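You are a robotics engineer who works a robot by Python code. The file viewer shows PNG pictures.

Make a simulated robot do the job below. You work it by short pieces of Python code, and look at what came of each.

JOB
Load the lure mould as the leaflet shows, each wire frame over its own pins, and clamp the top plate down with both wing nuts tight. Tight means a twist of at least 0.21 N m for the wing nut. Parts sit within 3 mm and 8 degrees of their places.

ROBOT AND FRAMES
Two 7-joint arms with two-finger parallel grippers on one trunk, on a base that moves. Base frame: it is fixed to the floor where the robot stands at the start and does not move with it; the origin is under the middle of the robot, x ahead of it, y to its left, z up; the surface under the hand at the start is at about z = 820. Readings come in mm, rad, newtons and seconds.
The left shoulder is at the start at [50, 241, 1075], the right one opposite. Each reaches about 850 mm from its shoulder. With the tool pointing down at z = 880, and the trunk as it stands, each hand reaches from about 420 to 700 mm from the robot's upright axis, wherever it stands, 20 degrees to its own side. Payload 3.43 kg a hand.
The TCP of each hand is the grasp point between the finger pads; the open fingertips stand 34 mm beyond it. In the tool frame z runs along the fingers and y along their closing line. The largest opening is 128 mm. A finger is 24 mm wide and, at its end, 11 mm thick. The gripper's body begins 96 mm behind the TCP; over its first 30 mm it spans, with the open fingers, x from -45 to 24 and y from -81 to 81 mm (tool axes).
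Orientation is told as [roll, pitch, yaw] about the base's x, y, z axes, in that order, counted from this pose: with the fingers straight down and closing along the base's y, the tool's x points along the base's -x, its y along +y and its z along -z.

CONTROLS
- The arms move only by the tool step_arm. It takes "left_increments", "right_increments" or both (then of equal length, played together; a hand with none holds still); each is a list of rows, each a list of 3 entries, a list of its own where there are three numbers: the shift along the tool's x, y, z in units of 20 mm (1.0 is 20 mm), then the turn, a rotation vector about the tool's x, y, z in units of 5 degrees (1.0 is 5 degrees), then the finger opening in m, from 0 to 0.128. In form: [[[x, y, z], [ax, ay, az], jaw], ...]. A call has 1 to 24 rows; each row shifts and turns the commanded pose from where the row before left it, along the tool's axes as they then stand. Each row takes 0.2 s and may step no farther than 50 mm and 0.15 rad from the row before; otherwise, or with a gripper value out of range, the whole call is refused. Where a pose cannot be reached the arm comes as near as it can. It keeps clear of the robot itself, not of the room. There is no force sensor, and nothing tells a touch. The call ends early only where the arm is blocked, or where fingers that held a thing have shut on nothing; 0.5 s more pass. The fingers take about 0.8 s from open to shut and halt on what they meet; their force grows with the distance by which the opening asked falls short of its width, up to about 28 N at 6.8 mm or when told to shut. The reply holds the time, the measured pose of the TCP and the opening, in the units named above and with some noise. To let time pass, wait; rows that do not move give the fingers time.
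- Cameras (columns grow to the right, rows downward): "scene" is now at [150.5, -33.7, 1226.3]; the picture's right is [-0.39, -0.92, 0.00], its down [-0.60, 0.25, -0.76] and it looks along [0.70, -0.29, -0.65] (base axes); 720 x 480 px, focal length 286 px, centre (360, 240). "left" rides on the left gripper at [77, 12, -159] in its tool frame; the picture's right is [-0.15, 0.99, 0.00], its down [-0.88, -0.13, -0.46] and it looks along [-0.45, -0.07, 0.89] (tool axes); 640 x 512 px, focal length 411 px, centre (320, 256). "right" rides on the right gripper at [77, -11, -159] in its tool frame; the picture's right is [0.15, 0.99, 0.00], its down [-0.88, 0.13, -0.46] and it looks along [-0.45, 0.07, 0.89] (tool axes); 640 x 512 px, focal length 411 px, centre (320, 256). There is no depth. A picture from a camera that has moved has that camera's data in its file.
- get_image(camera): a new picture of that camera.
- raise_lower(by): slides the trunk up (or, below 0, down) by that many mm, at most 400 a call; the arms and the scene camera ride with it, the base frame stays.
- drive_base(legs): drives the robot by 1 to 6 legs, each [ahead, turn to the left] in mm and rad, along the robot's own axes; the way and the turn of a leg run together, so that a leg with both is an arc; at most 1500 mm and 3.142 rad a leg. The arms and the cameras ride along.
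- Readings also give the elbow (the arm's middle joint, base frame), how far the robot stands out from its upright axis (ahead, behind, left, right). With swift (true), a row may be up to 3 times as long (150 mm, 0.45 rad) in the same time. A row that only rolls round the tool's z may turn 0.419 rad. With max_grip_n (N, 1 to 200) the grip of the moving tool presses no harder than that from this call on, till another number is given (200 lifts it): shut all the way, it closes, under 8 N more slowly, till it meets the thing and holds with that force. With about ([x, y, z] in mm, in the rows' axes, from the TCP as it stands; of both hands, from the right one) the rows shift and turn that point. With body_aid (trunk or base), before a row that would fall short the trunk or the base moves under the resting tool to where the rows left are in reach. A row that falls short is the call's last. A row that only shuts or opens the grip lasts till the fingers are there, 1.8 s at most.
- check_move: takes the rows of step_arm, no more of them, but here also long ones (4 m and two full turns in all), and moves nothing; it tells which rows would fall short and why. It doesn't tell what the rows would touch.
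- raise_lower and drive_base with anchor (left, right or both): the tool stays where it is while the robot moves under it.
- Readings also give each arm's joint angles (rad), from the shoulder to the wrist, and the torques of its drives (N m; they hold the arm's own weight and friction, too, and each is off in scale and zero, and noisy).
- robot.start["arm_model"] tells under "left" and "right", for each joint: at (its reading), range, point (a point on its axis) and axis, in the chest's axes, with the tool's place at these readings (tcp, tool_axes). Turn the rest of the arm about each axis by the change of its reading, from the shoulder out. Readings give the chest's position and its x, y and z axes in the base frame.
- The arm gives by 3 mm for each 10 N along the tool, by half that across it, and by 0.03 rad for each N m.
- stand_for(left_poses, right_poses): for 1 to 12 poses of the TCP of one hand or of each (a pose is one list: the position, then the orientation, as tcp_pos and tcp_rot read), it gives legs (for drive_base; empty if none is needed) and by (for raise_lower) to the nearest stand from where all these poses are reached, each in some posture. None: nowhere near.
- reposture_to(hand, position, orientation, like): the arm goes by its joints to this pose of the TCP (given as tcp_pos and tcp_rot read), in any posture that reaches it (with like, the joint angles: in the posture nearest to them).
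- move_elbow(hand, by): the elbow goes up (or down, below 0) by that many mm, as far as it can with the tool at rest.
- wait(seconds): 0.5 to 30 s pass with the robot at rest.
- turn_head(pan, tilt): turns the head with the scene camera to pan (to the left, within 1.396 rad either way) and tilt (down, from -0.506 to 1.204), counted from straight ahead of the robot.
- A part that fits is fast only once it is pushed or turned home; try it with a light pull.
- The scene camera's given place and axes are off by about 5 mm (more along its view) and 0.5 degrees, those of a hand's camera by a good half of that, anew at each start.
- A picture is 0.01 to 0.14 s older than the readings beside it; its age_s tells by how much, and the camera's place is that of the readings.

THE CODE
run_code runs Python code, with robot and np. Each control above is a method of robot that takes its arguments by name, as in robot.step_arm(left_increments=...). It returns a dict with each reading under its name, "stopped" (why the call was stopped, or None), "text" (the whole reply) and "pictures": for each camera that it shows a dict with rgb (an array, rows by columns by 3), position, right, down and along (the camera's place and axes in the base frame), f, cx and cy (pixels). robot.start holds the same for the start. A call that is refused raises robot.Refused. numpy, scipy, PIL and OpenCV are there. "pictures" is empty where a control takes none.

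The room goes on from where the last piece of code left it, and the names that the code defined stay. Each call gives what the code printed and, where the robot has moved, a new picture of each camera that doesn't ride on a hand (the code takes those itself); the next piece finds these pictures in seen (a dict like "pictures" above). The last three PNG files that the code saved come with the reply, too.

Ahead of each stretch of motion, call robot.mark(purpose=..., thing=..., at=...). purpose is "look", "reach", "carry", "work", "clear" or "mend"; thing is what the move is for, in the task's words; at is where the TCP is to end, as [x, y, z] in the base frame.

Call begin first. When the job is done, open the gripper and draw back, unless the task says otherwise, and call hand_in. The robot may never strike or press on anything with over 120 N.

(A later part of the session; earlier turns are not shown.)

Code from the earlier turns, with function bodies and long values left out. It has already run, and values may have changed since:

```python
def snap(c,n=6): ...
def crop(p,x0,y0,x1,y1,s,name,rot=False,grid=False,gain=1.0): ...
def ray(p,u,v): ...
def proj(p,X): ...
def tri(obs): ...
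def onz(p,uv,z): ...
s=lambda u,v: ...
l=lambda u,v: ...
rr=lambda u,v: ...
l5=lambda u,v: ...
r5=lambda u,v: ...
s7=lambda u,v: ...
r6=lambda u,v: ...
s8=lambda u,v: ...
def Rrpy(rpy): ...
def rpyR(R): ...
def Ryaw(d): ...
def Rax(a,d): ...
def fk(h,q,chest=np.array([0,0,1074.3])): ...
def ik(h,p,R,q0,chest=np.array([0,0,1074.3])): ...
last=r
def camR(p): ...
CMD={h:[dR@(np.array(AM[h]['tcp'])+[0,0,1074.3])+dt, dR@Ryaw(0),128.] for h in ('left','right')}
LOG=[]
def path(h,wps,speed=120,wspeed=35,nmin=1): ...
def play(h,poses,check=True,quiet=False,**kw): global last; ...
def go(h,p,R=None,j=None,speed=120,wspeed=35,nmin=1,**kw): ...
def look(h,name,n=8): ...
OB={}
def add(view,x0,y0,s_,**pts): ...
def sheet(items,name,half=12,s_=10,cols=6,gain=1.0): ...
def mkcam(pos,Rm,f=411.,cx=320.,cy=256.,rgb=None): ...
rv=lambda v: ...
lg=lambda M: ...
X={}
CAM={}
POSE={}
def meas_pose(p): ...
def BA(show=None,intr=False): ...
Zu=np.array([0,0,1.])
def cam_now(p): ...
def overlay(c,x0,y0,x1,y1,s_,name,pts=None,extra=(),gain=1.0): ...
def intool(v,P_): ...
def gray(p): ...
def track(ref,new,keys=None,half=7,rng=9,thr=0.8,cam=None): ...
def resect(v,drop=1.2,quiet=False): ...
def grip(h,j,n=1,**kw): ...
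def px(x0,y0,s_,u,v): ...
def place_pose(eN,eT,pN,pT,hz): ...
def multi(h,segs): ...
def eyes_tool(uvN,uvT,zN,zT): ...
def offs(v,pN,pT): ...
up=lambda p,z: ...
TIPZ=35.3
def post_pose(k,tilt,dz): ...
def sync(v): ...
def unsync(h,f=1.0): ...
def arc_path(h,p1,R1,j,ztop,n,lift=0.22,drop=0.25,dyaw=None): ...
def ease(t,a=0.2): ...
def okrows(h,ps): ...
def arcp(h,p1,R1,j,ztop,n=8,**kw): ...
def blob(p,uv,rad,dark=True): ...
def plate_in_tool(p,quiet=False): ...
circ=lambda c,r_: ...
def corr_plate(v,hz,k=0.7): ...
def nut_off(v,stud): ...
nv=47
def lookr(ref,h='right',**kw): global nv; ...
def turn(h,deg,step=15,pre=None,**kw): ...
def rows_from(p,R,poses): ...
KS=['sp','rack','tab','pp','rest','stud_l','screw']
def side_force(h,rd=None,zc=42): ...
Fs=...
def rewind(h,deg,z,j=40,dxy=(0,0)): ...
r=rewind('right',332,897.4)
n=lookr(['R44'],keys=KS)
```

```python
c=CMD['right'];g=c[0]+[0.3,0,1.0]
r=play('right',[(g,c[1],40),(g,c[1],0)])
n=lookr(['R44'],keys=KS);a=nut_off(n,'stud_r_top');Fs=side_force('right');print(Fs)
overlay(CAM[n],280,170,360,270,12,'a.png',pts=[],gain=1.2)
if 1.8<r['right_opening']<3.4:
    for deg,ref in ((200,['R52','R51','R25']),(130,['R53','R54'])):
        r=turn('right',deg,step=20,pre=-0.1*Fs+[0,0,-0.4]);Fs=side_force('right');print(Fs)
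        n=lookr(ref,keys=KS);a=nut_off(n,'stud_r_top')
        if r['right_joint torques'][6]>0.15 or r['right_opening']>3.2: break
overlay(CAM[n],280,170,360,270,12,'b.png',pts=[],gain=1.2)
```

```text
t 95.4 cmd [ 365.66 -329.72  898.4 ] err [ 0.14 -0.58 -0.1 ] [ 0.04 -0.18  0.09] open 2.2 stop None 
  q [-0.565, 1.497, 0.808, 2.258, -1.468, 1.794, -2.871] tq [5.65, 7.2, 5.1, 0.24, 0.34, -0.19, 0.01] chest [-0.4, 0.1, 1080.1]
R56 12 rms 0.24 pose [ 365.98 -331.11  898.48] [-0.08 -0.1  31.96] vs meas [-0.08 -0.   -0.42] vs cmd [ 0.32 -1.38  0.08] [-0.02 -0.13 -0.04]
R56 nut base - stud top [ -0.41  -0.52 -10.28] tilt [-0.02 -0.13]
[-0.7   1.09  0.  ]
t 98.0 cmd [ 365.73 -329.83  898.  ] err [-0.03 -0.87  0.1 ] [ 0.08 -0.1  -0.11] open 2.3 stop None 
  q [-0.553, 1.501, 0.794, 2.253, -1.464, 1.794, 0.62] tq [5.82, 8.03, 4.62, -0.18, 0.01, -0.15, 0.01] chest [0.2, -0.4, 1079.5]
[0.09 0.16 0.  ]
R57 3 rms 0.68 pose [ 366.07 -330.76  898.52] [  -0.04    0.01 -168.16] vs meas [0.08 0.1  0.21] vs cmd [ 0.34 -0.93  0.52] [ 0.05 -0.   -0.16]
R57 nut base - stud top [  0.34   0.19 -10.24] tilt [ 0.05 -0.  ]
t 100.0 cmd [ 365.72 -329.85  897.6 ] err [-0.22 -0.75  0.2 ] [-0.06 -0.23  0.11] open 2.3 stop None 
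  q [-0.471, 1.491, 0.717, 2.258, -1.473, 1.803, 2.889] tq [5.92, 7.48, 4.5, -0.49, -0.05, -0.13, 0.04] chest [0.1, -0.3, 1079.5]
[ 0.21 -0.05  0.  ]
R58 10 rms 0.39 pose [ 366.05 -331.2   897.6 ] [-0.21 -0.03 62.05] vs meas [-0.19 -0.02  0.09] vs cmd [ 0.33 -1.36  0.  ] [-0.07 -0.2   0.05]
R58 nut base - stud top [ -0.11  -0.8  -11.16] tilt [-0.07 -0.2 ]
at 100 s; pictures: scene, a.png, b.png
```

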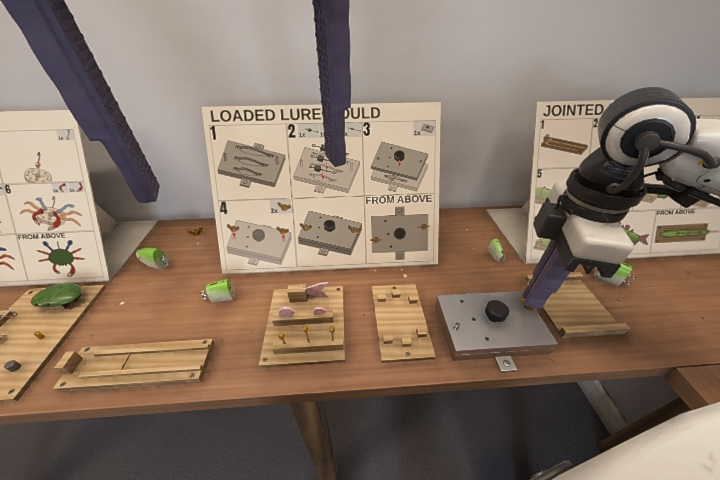

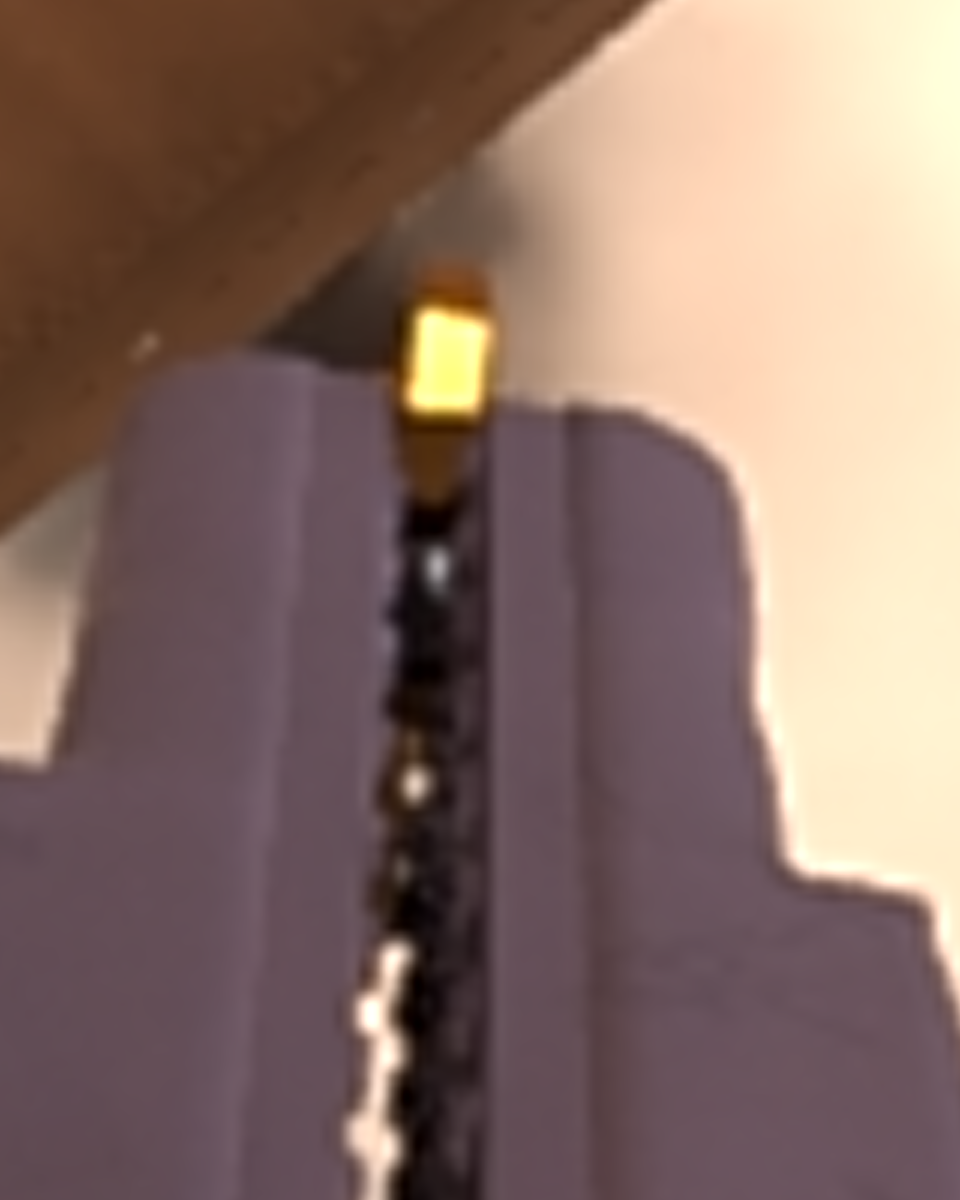

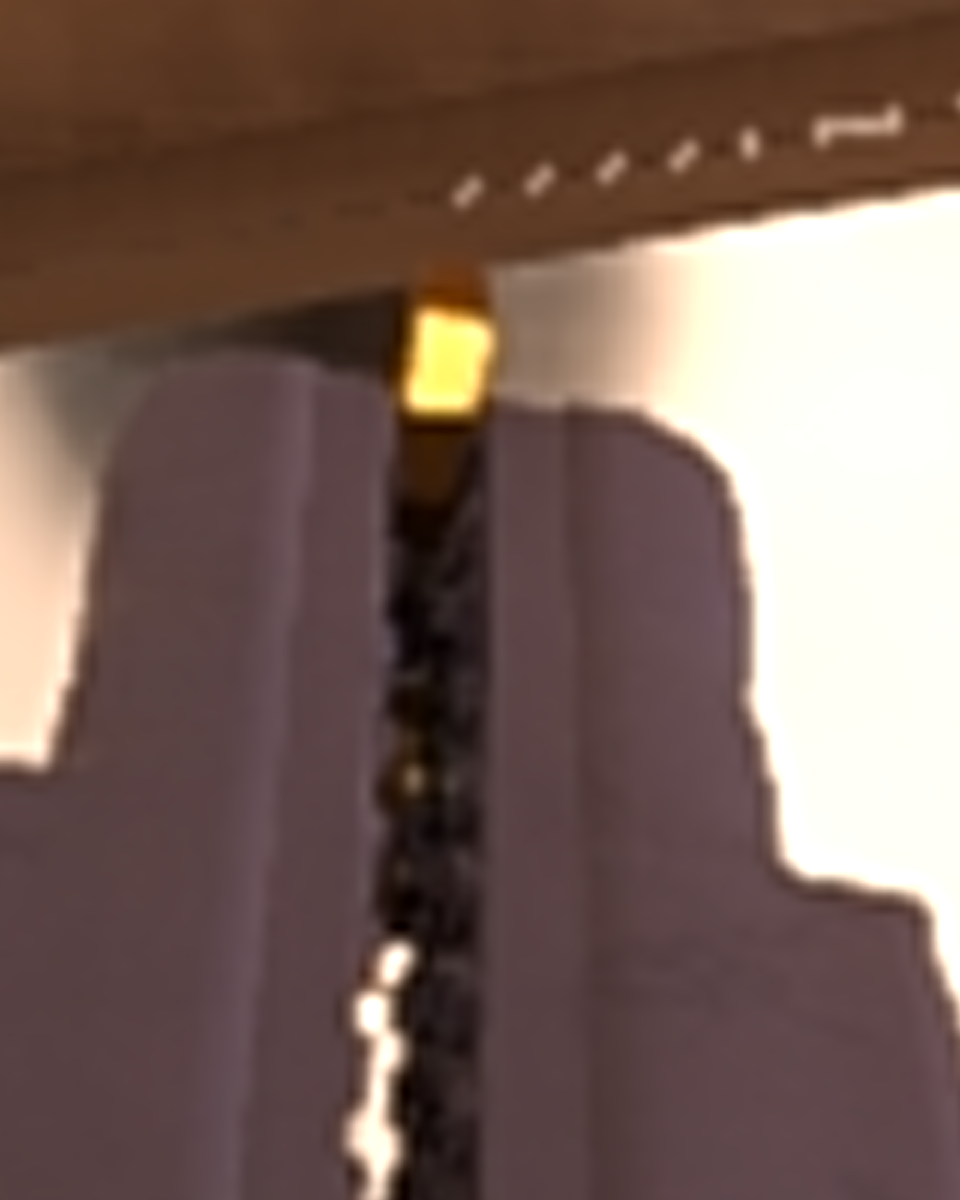

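```python
def regrip(h,stud,ref,ztip,force,deg=332,zerr=-0.3):
    r=rewind(h,deg,ztip+TIPZ-zerr)
    n=lookr(ref,h=h,keys=KS);p,R=POSE[n];e=p+R@[0,0,TIPZ]-up(X[stud],ztip);print('tip err',e)
    overlay(CAM[n],260,170,380,270,8,'a.png',pts=[stud],gain=1.2)
    c=CMD[h];ps=[]
    if abs(e[2])>0.5 or np.linalg.norm(e[:2])>0.8: ps=[(c[0]-0.75*e,c[1],40),(c[0]-0.75*e,c[1],0)]
    else: ps=[(c[0],c[1],0)]
    r=play(h,ps,max_grip_n=force)
    n=lookr(ref,h=h,keys=KS);print('tip z',POSE[n][0][2]-TIPZ,side_force(h));return r
r=regrip('right','stud_r_top',['R44'],862.1,14)
if 1.8<r['right_opening']<3.6:
    for deg,ref in ((200,['R52','R51','R25']),(132,['R53','R54'])):
        r=turn('right',deg,step=20,pre=-0.1*side_force('right')+[0,0,-0.4])
        n=lookr(ref,keys=KS);print('tip z',POSE[n][0][2]-TIPZ)
        if r['right_joint torques'][6]>0.15 or r['right_opening']>3.6: break
overlay(CAM['R%d'%(nv-1)],280,170,360,270,12,'b.png',pts=[],gain=1.2)
```

```text
t 104.4 cmd [ 365.72 -329.85  897.7 ] err [ 0.98 -0.55 -0.5 ] [ 0.19 -0.28  0.09] open 40.0 stop None 
  q [-0.426, 1.48, 0.677, 2.262, -1.477, 1.812, -2.908] tq [6.24, 8.89, 4.95, -0.18, 0.06, 0.01, 0.0] chest [0.2, -0.4, 1079.6]
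R59 7 rms 0.24 pose [ 365.56 -330.9   897.31] [-0.03 -0.3  34.18] vs meas [-0.86 -0.27 -0.08] vs cmd [-0.16 -1.06 -0.39] [ 0.14 -0.26  0.18]
tip err [-0.42  0.01 -0.09]
t 106.3 cmd [ 365.72 -329.85  897.7 ] err [ 0.78 -1.75 -1.1 ] [ 0.03 -0.05 -0.25] open 2.6 stop None 
  q [-0.426, 1.485, 0.675, 2.257, -1.475, 1.81, -2.901] tq [6.21, 7.7, 4.65, 0.22, 0.69, 0.36, -0.09] chest [0.5, -0.5, 1079.6]
R60 11 rms 0.26 pose [ 366.32 -330.96  897.3 ] [-0.02 -0.08 33.75] vs meas [-0.36  0.39  0.81] vs cmd [ 0.6  -1.11 -0.4 ] [ 0.03 -0.07 -0.25]
tip z 862.0042769939677 [-3.    0.51  0.  ]
t 108.9 cmd [ 366.02 -329.9   897.3 ] err [-0.42 -1.   -0.8 ] [-0.07  0.04 -0.1 ] open 2.7 stop None 
  q [-0.511, 1.499, 0.75, 2.253, -1.47, 1.796, 0.585] tq [7.19, 8.29, 5.4, -1.09, -0.52, -0.33, 0.03] chest [-0.1, -0.3, 1079.5]
dropped [('pp_g2', np.float64(1.3))]
R61 2 rms 0.24 pose [ 366.08 -330.91  896.78] [   0.02   -0.08 -166.07] vs meas [-0.19  0.55 -0.01] vs cmd [ 0.06 -1.02 -0.52] [-0.04  0.07 -0.07]
tip z 861.4753003076285
t 110.9 cmd [ 365.82 -329.83  896.9 ] err [ 0.08 -0.77 -0.7 ] [ 0.07 -0.1  -0.18] open 2.7 stop None 
  q [-0.524, 1.496, 0.761, 2.257, -1.471, 1.794, 2.889] tq [6.5, 8.3, 5.19, -0.63, -0.12, -0.02, -0.01] chest [0.2, -0.4, 1079.7]
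R62 10 rms 0.37 pose [ 366.23 -331.01  896.66] [-0.09 -0.07 61.91] vs meas [-0.01 -0.01 -0.14] vs cmd [ 0.41 -1.18 -0.24] [ 0.02 -0.11 -0.09]
tip z 861.3566441717404
at 111 s; pictures: scene, a.png, b.png
```

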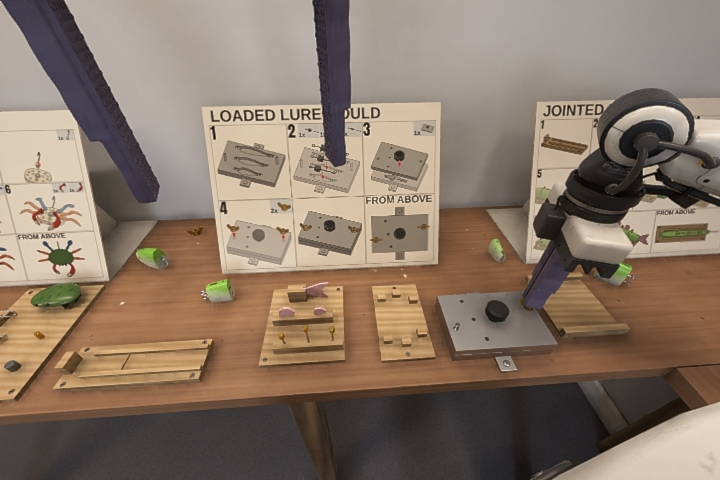

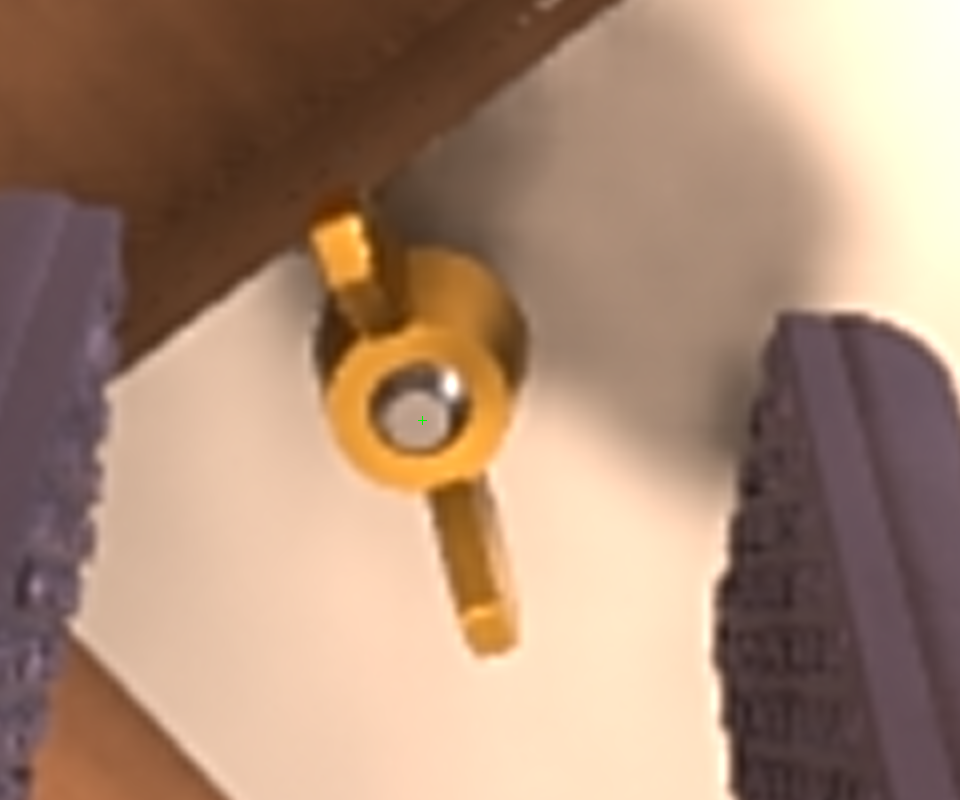

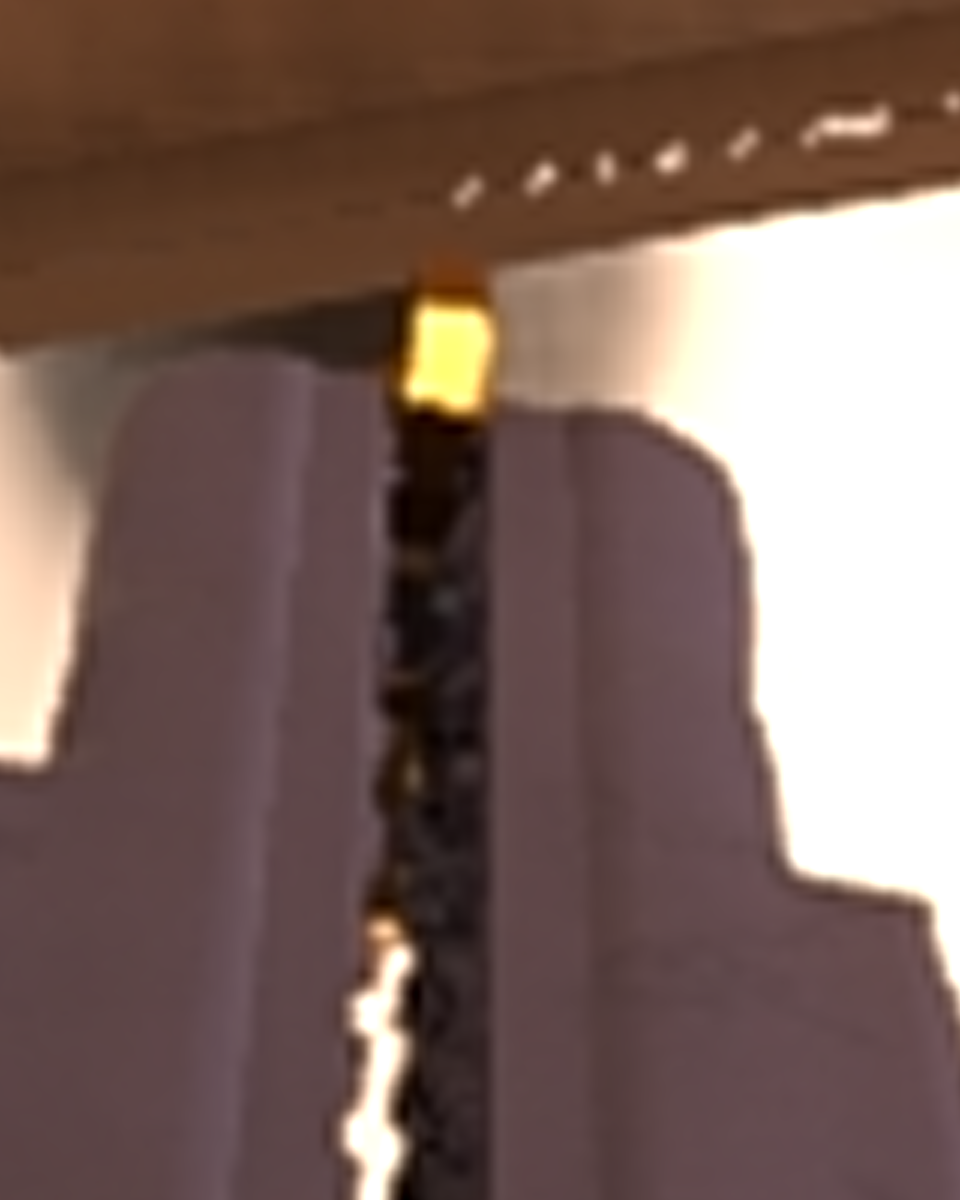

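```python
r=regrip('right','stud_r_top',['R44'],861.9,14)
tot=1044+28;TQ=[]
if 1.8<r['right_opening']<3.6:
    for deg in (60,46,46,45,45,45,45):
        r=turn('right',deg,step=16,quiet=True);tot+=deg
        print(tot,r['right_tcp_pos'],r['right_opening'],r['right_joint angles'][6],r['right_joint torques'])
        if r['right_joint torques'][6]>0.13 or r['right_opening']>3.4: break
n=lookr(['R44','R51','R52','R53'],keys=KS);print('tip z',POSE[n][0][2]-TIPZ)
overlay(CAM[n],280,170,360,270,12,'b.png',pts=[],gain=1.2)
```

```text
t 115.1 cmd [ 365.82 -329.83  897.5 ] err [ 0.78 -0.77 -0.5 ] [-0.01 -0.29  0.09] open 39.9 stop None 
  q [-0.417, 1.484, 0.667, 2.257, -1.477, 1.81, -2.909] tq [6.56, 8.1, 5.43, -0.37, -0.04, -0.01, 0.04] chest [0.2, -0.4, 1079.7]
R63 8 rms 0.28 pose [ 366.33 -330.8   897.65] [-0.08 -0.18 34.08] vs meas [-0.62  0.21 -0.01] vs cmd [ 0.5  -0.97  0.15] [ 0.04 -0.19  0.08]
tip err [0.3  0.04 0.45]
t 117.3 cmd [ 365.82 -329.83  897.5 ] err [ 0.68 -0.77 -0.5 ] [ 0.08 -0.22  0.09] open 2.5 stop None 
  q [-0.417, 1.484, 0.668, 2.257, -1.477, 1.81, -2.908] tq [6.3, 7.66, 5.24, -0.3, -0.04, 0.02, -0.04] chest [0.2, -0.4, 1079.7]
R64 11 rms 0.27 pose [ 366.31 -330.95  897.58] [-0.04 -0.19 34.08] vs meas [-0.51  0.04 -0.1 ] vs cmd [ 0.48 -1.12  0.08] [ 0.08 -0.18  0.08]
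tip z 862.2788791255866 [-0.18 -0.42  0.  ]
1132 [366.6, -330.8, 896.9] 2.5 -1.857 [6.4, 7.7, 4.92, -0.71, 0.02, -0.08, 0.07]
1178 [366.6, -330.9, 896.7] 2.5 -1.049 [6.15, 8.55, 5.0, -0.34, 0.42, -0.76, 0.07]
1224 [366.3, -331.0, 896.6] 2.5 -0.248 [6.66, 8.74, 4.93, -0.33, 0.53, -0.69, 0.02]
1269 [366.1, -330.8, 896.5] 2.5 0.532 [6.45, 8.05, 5.03, -0.28, 0.14, -0.35, -0.03]
1314 [366.9, -331.0, 896.6] 2.5 1.321 [6.66, 7.58, 5.24, -0.5, -0.11, 0.01, -0.03]
1359 [367.3, -330.7, 896.5] 2.5 2.108 [6.32, 8.04, 5.6, -0.91, 0.03, -1.04, -0.02]
1404 [367.4, -330.9, 896.4] 2.5 2.894 [7.26, 8.62, 5.54, -0.42, 0.57, -0.48, 0.01]
dropped [('pp_nr', np.float64(8.3))]
R65 11 rms 0.37 pose [ 366.33 -330.77  896.89] [ 0.01  0.27 62.17] vs meas [-0.85  0.22  0.22] vs cmd [ 0.51 -0.94 -0.61] [-0.23  0.14  0.17]
tip z 861.5925662431433
at 124 s; pictures: scene, a.png, b.png
```

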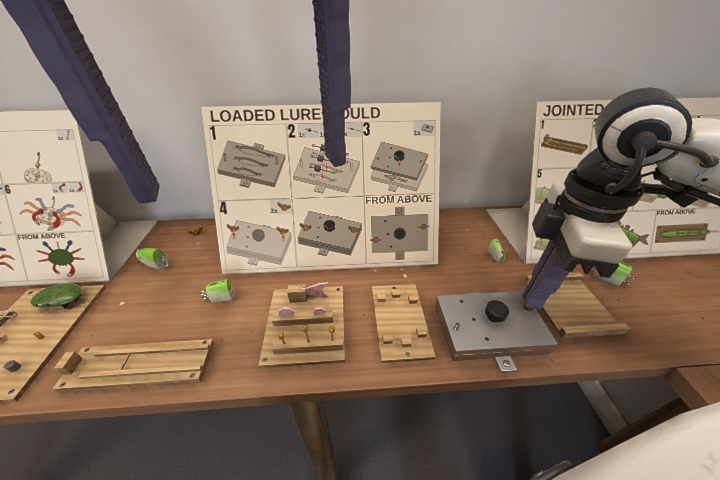

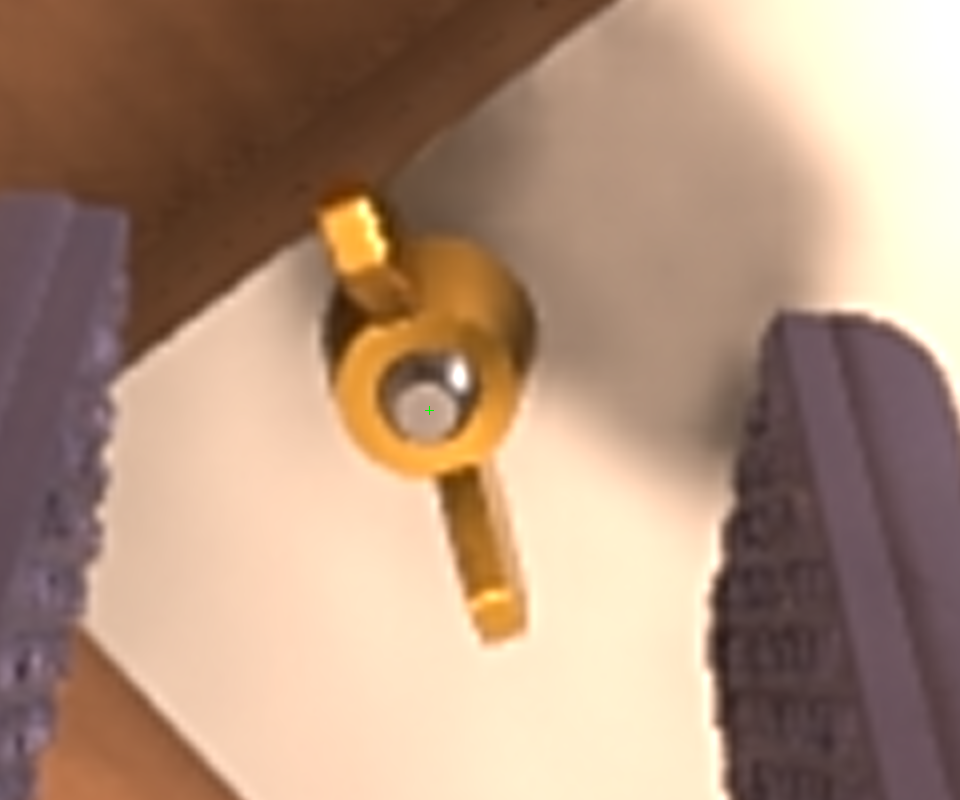

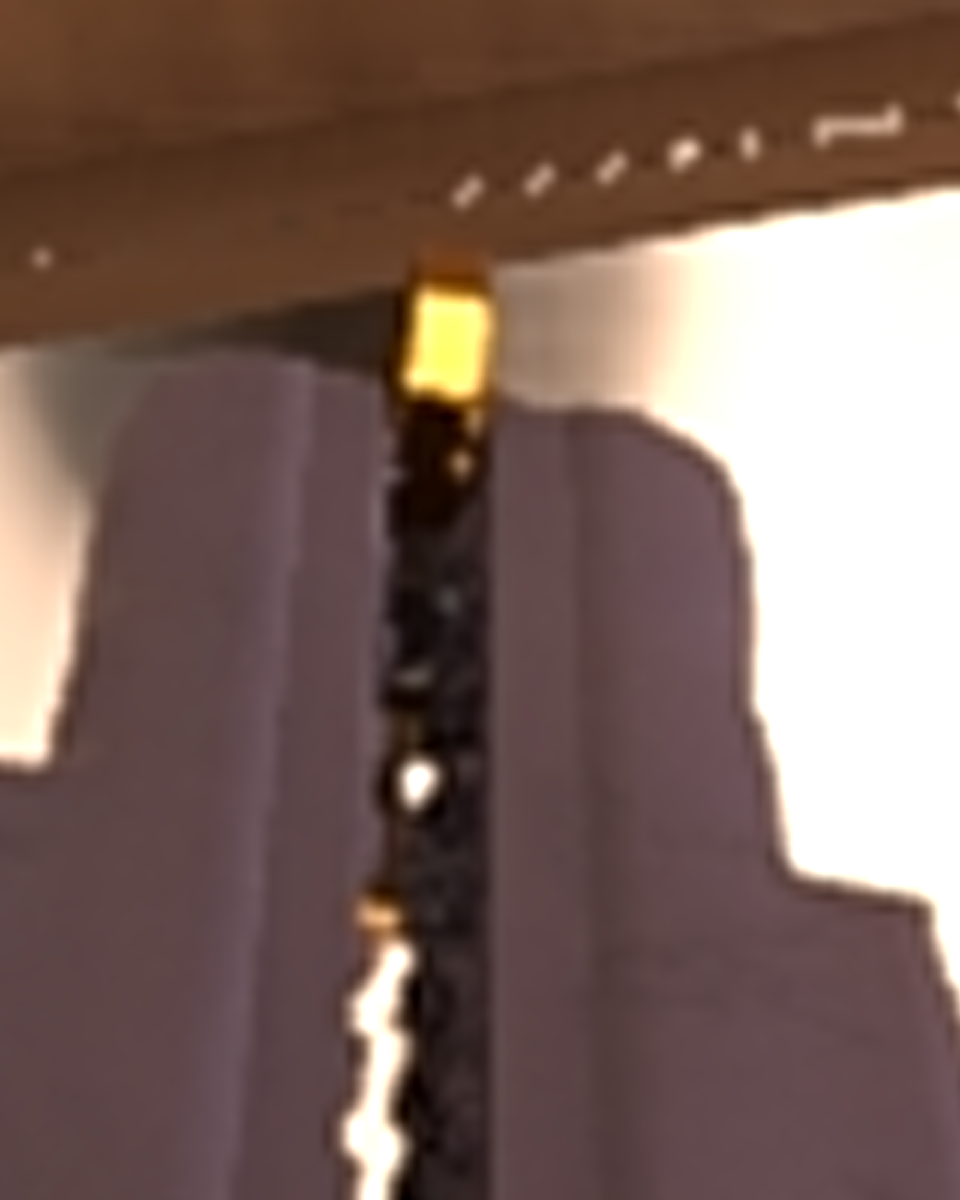

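```python
r=regrip('right','stud_r_top',['R44'],861.4,14,zerr=0)
tot+=28
if 1.8<r['right_opening']<3.4 and r['right_joint torques'][6]<0.13:
    for deg in (20,30,30,35,35,35,35,35,35,40):
        r=turn('right',deg,step=16,quiet=True);tot+=deg
        print(tot,r['right_tcp_pos'],r['right_opening'],r['right_joint angles'][6],r['right_joint torques'])
        if r['right_joint torques'][6]>0.13 or r['right_opening']>3.3: break
n=lookr(['R44','R51','R52','R53'],keys=KS);print('tip z',POSE[n][0][2]-TIPZ)
overlay(CAM[n],280,170,360,270,12,'b.png',pts=[],gain=1.2)
```

```text
t 128.7 cmd [ 365.82 -329.83  896.7 ] err [ 0.78 -1.07 -0.3 ] [-0.08 -0.4   0.03] open 39.7 stop None 
  q [-0.429, 1.484, 0.677, 2.26, -1.477, 1.808, -2.904] tq [6.12, 8.63, 5.02, -0.46, -0.03, -0.04, 0.06] chest [0.2, -0.4, 1079.3]
R66 8 rms 0.29 pose [ 365.59 -330.8   896.72] [-0.13 -0.16 34.02] vs meas [-1.03  0.24  0.26] vs cmd [-0.23 -0.97  0.02] [-0.02 -0.21  0.02]
tip err [-0.42  0.02  0.02]
t 131.7 cmd [ 365.82 -329.83  896.7 ] err [ 1.08 -1.47 -0.3 ] [-0.08 -0.4   0.03] open 2.6 stop None 
  q [-0.429, 1.484, 0.677, 2.26, -1.478, 1.81, -2.904] tq [5.91, 8.55, 5.19, -0.18, 0.01, -0.02, -0.05] chest [0.2, -0.4, 1079.3]
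R67 11 rms 0.27 pose [ 365.89 -331.15  896.7 ] [-0.2  -0.16 33.97] vs meas [-0.98  0.2   0.18] vs cmd [ 0.06 -1.32 -0.  ] [-0.08 -0.25 -0.03]
tip z 861.3952748322911 [-0.22 -0.19  0.  ]
1452 [366.9, -331.2, 896.4] 2.9 -2.559 [6.43, 7.51, 4.78, -0.57, -0.09, -0.04, 0.19]
R68 13 rms 0.39 pose [ 365.84 -330.98  896.82] [-0.3  -0.11 14.3 ] vs meas [ 0.06 -0.24 -0.18] vs cmd [ 0.02 -1.15  0.12] [-0.26 -0.19  0.3 ]
tip z 861.5210634174464
at 133 s; pictures: scene, a.png, b.png
```

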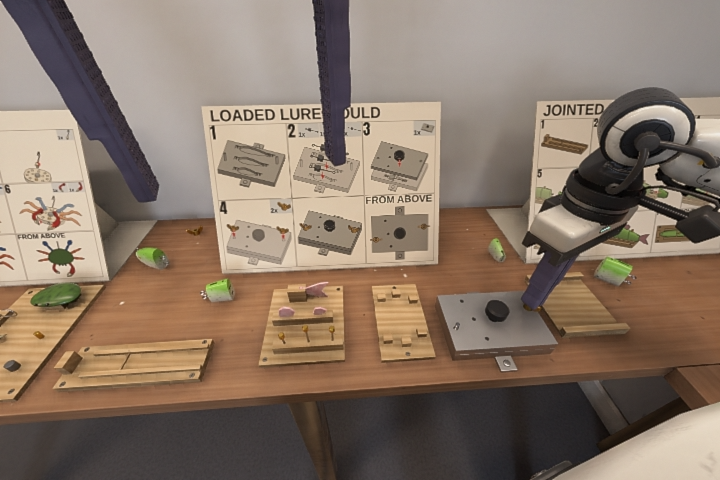

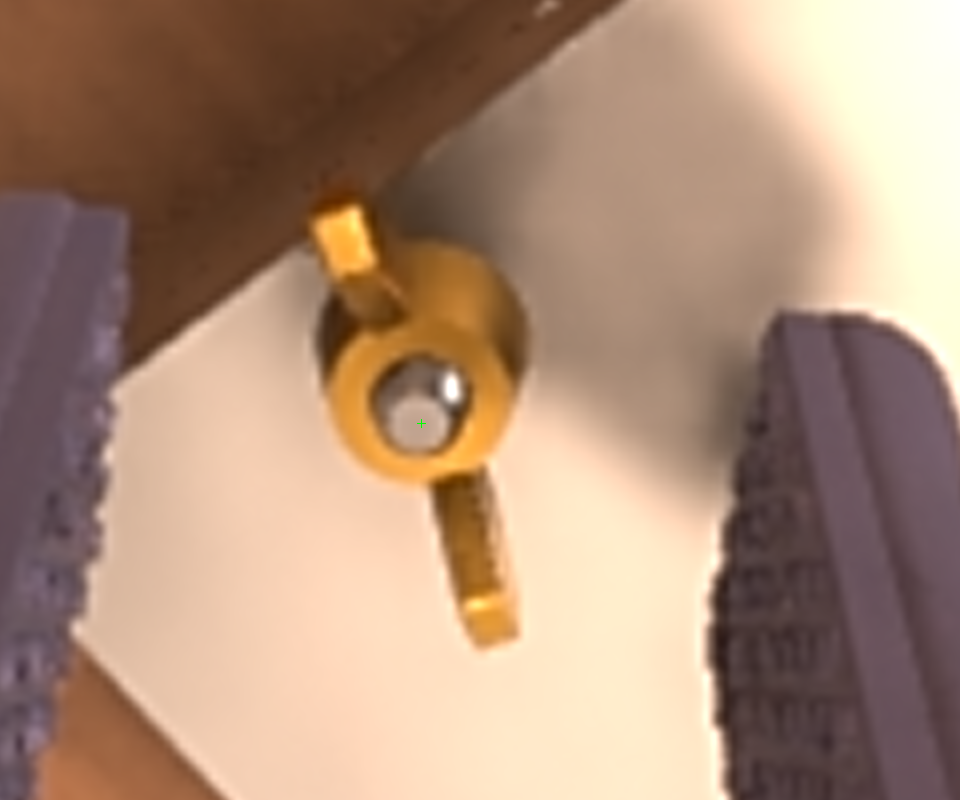

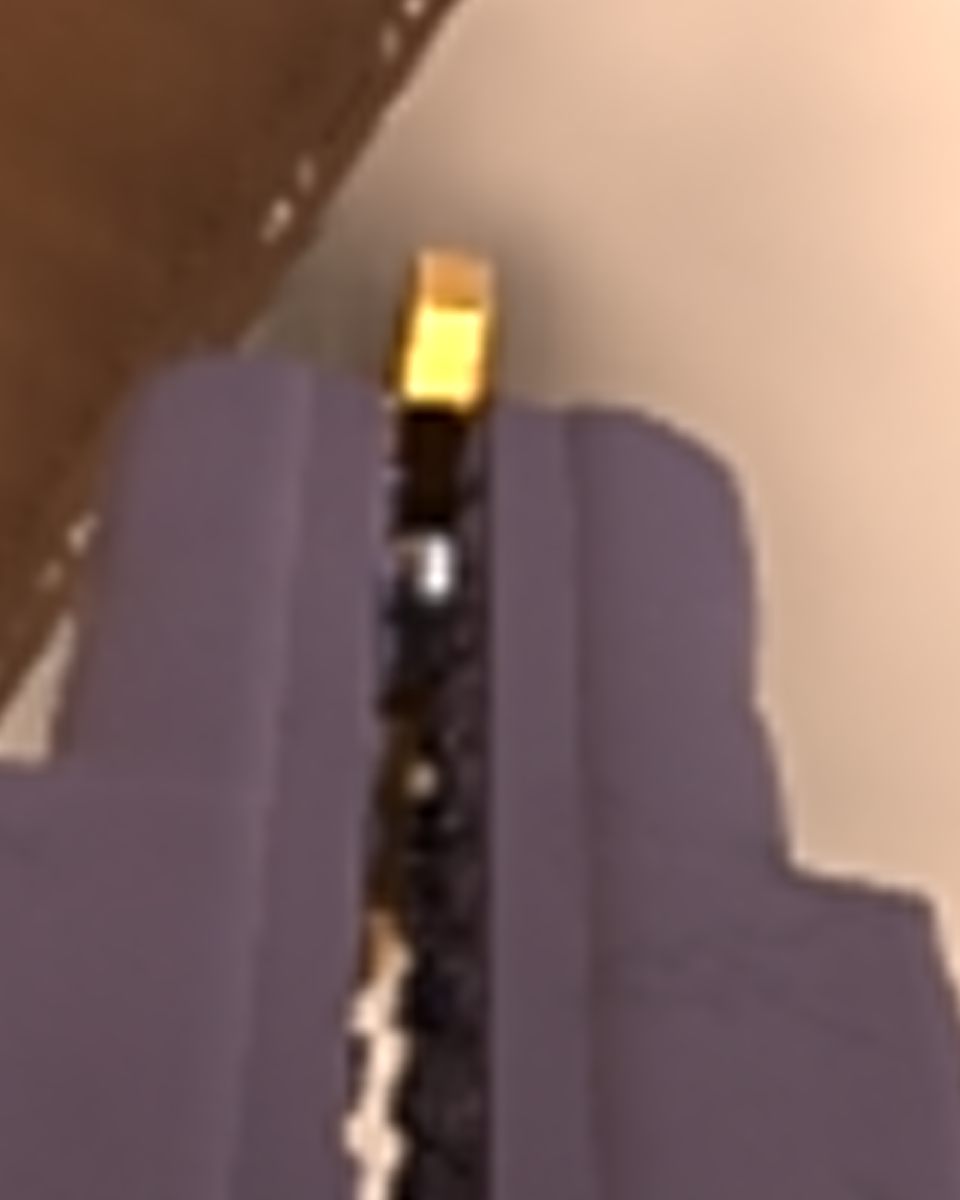

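```python
print('free j7 torque', np.mean([l[2]['right_joint torques'][6] for l in LOG[:-1]]), np.std([l[2]['right_joint torques'][6] for l in LOG[:-1]]))
def twist(h,n=3):
    global last
    t=[last[h+'_joint torques'][6]]
    for i in range(n-1):
        last=robot.wait(seconds=0.5);t.append(last[h+'_joint torques'][6])
    print('twist',t,'mean %.3f'%np.mean(t),'open',last[h+'_opening']);return np.mean(t)
twist('right',3)
r=turn('right',6,max_grip_n=22);twist('right',3)
n=lookr(['R68'],keys=KS);overlay(CAM[n],280,170,360,270,12,'b.png',pts=[],gain=1.2)
```

```text
free j7 torque -0.0015999999999999994 0.03864505142964621
twist [0.19, 0.1, 0.08] mean 0.123 open 2.9
t 134.2 cmd [ 365.82 -329.83  896.7 ] err [ 1.18 -1.47 -0.3 ] [ 0.02 -0.17  0.31] open 2.5 stop None 
  q [-0.52, 1.494, 0.763, 2.258, -1.471, 1.798, -2.457] tq [5.96, 7.96, 4.73, -1.23, -0.15, 0.54, 0.23] chest [0.3, -0.2, 1079.1]
twist [0.23, 0.25, 0.19] mean 0.223 open 2.5
R69 12 rms 0.46 pose [ 365.87 -331.04  896.67] [-0.11 -0.17  8.1 ] vs meas [-0.57 -0.25 -0.6 ] vs cmd [ 0.05 -1.21 -0.03] [-0.09 -0.18  0.1 ]
at 135 s; pictures: scene, b.png
```

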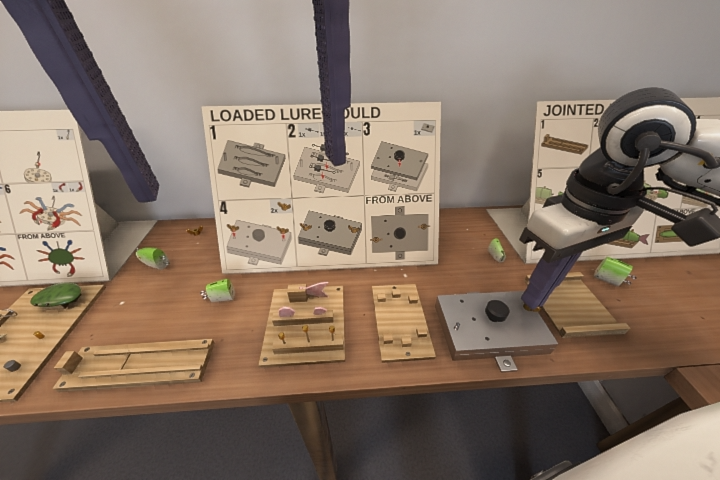

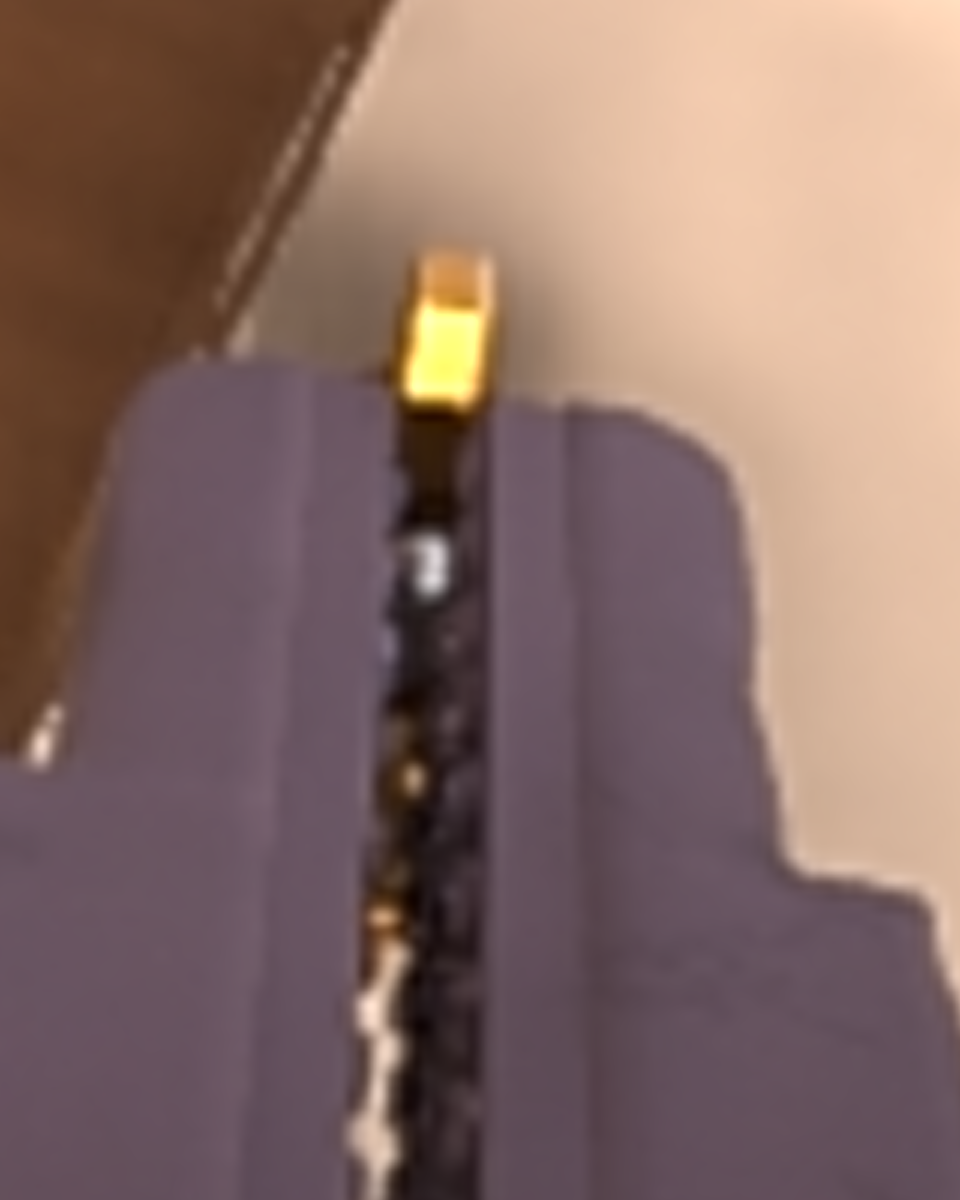

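```python
r=turn('right',7);twist('right',5)
n=lookr(['R68'],keys=KS);overlay(CAM[n],280,170,360,270,12,'b.png',pts=[],gain=1.2)
```

```text
t 135.8 cmd [ 365.82 -329.83  896.7 ] err [ 1.18 -1.47 -0.3 ] [-0.05 -0.23  0.6 ] open 2.5 stop None 
  q [-0.517, 1.494, 0.759, 2.258, -1.473, 1.798, -2.34] tq [6.03, 8.0, 4.6, -1.05, 0.13, 0.01, 0.35] chest [0.2, -0.4, 1079.1]
twist [0.35, 0.25, 0.23, 0.21, 0.16] mean 0.240 open 2.5
R70 11 rms 0.54 pose [ 365.91 -330.99  896.49] [-0.08 -0.15  1.34] vs meas [-0.61  0.29 -0.  ] vs cmd [ 0.09 -1.16 -0.21] [-0.07 -0.15  0.34]
at 138 s; pictures: scene, b.png
```

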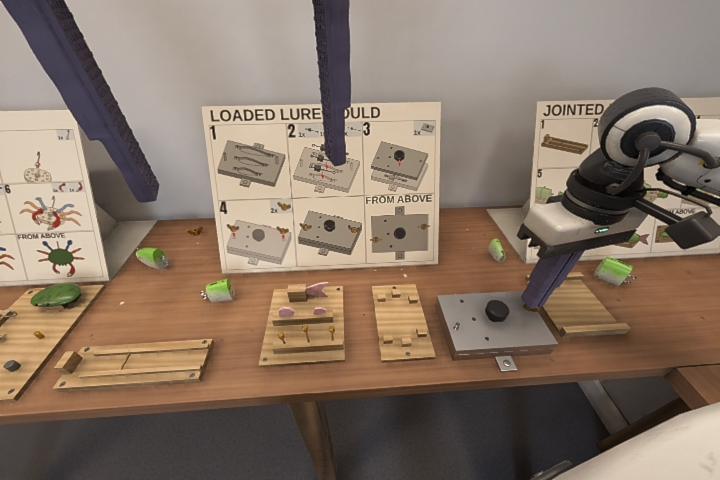

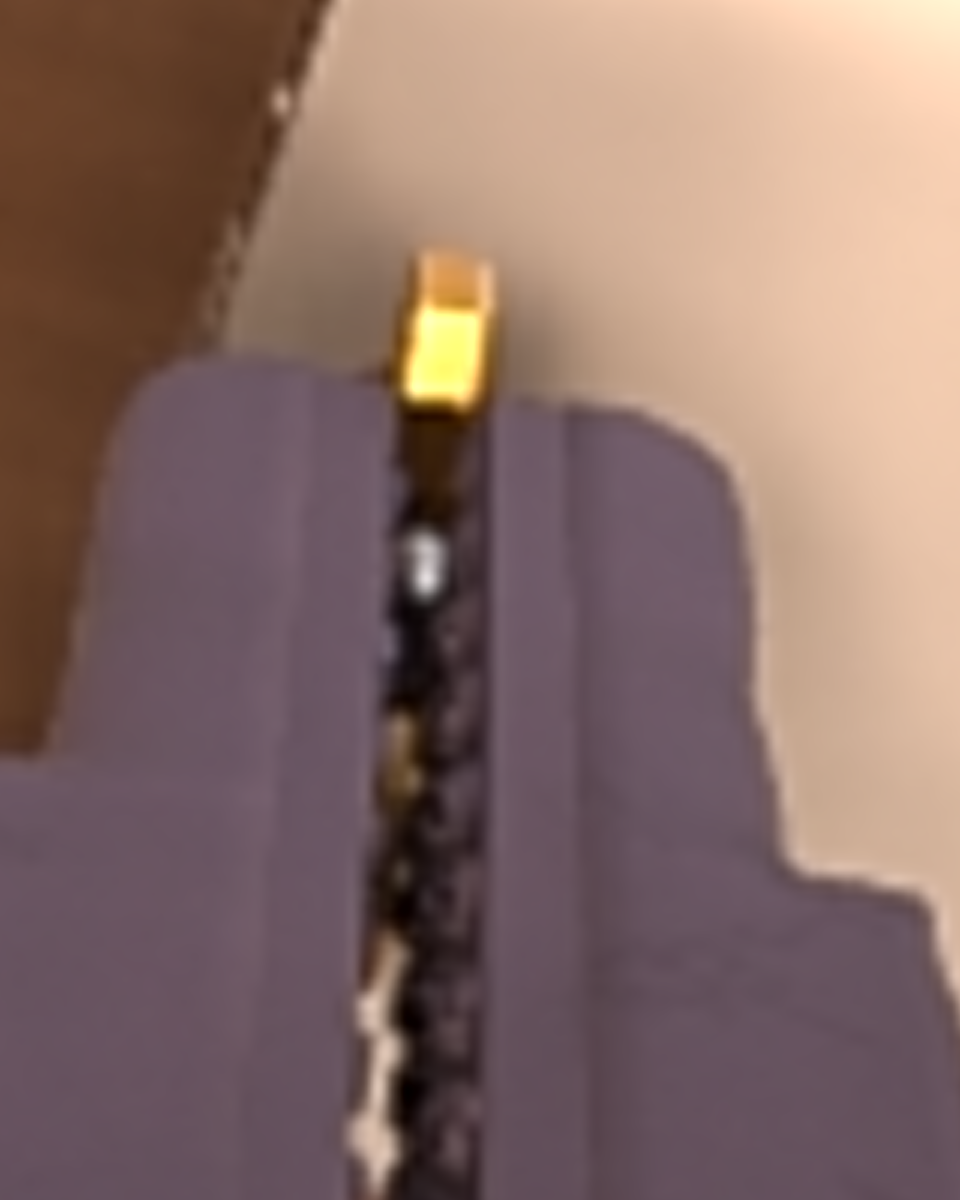

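```python
r=turn('right',7,max_grip_n=26);twist('right',3)
n=lookr(['R68'],keys=KS);overlay(CAM[n],280,170,360,270,12,'b.png',pts=[],gain=1.2)
S2=snap('scene');crop(S2,60,80,300,310,5,'a.png');crop(S2,165,205,225,255,16,'c.png',gain=1.4)
print(S2['position'],last['text'])
```

```text
t 138.4 cmd [ 365.82 -329.83  896.7 ] err [ 1.08 -1.37 -0.3 ] [-0.08 -0.22  0.73] open 2.6 stop None 
  q [-0.511, 1.496, 0.754, 2.258, -1.473, 1.798, -2.22] tq [6.69, 7.88, 5.42, -1.36, -0.46, -0.47, 0.4] chest [0.0, -0.4, 1079.1]
twist [0.4, 0.4, 0.3] mean 0.367 open 2.5
R71 10 rms 0.52 pose [ 365.94 -330.89  896.7 ] [-0.12 -0.05 -5.48] vs meas [-0.53  0.3   0.01] vs cmd [ 0.11 -1.06  0.  ] [-0.12 -0.04  0.52]
[ 153.9   -6.7 1230.4] clock: 139.4
left_tcp_pos: [371.0, 32.5, 1157.1]
left_tcp_rot: [0.0, 0.0, 0.178]
left_opening: 127.8
left_joint angles: [2.367, 0.04, -1.602, 1.199, -0.813, 1.838, -1.888]
left_joint torques: [10.87, 4.06, 3.98, -4.02, 0.08, 0.01, -0.01]
left_elbow: [222.5, 277.0, 1297.0]
right_tcp_pos: [367.0, -331.2, 896.4]
right_tcp_rot: [-0.003, -0.002, -0.096]
right_opening: 2.5
right_joint angles: [-0.511, 1.496, 0.752, 2.257, -1.47, 1.798, -2.218]
right_joint torques: [6.41, 8.51, 5.51, -1.44, -0.42, -0.48, 0.3]
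right_elbow: [155.4, -530.6, 1064.7]
trunk travel left (down, up): [-250.0, 151.0]
robot x, y, heading: [-1.6, -0.2, 0.177]
stands out: [416.0, 280.0, 297.0, 615.0]
chest position: [0.0, -0.4, 1079.1]
chest axes: [[0.9845, 0.1756, 0.0002], [-0.1756, 0.9845, -0.0001], [-0.0003, 0.0, 1.0]]
head pan, tilt: [-0.396, 0.709]
at 139 s; pictures: scene, b.png, a.png, c.png
```

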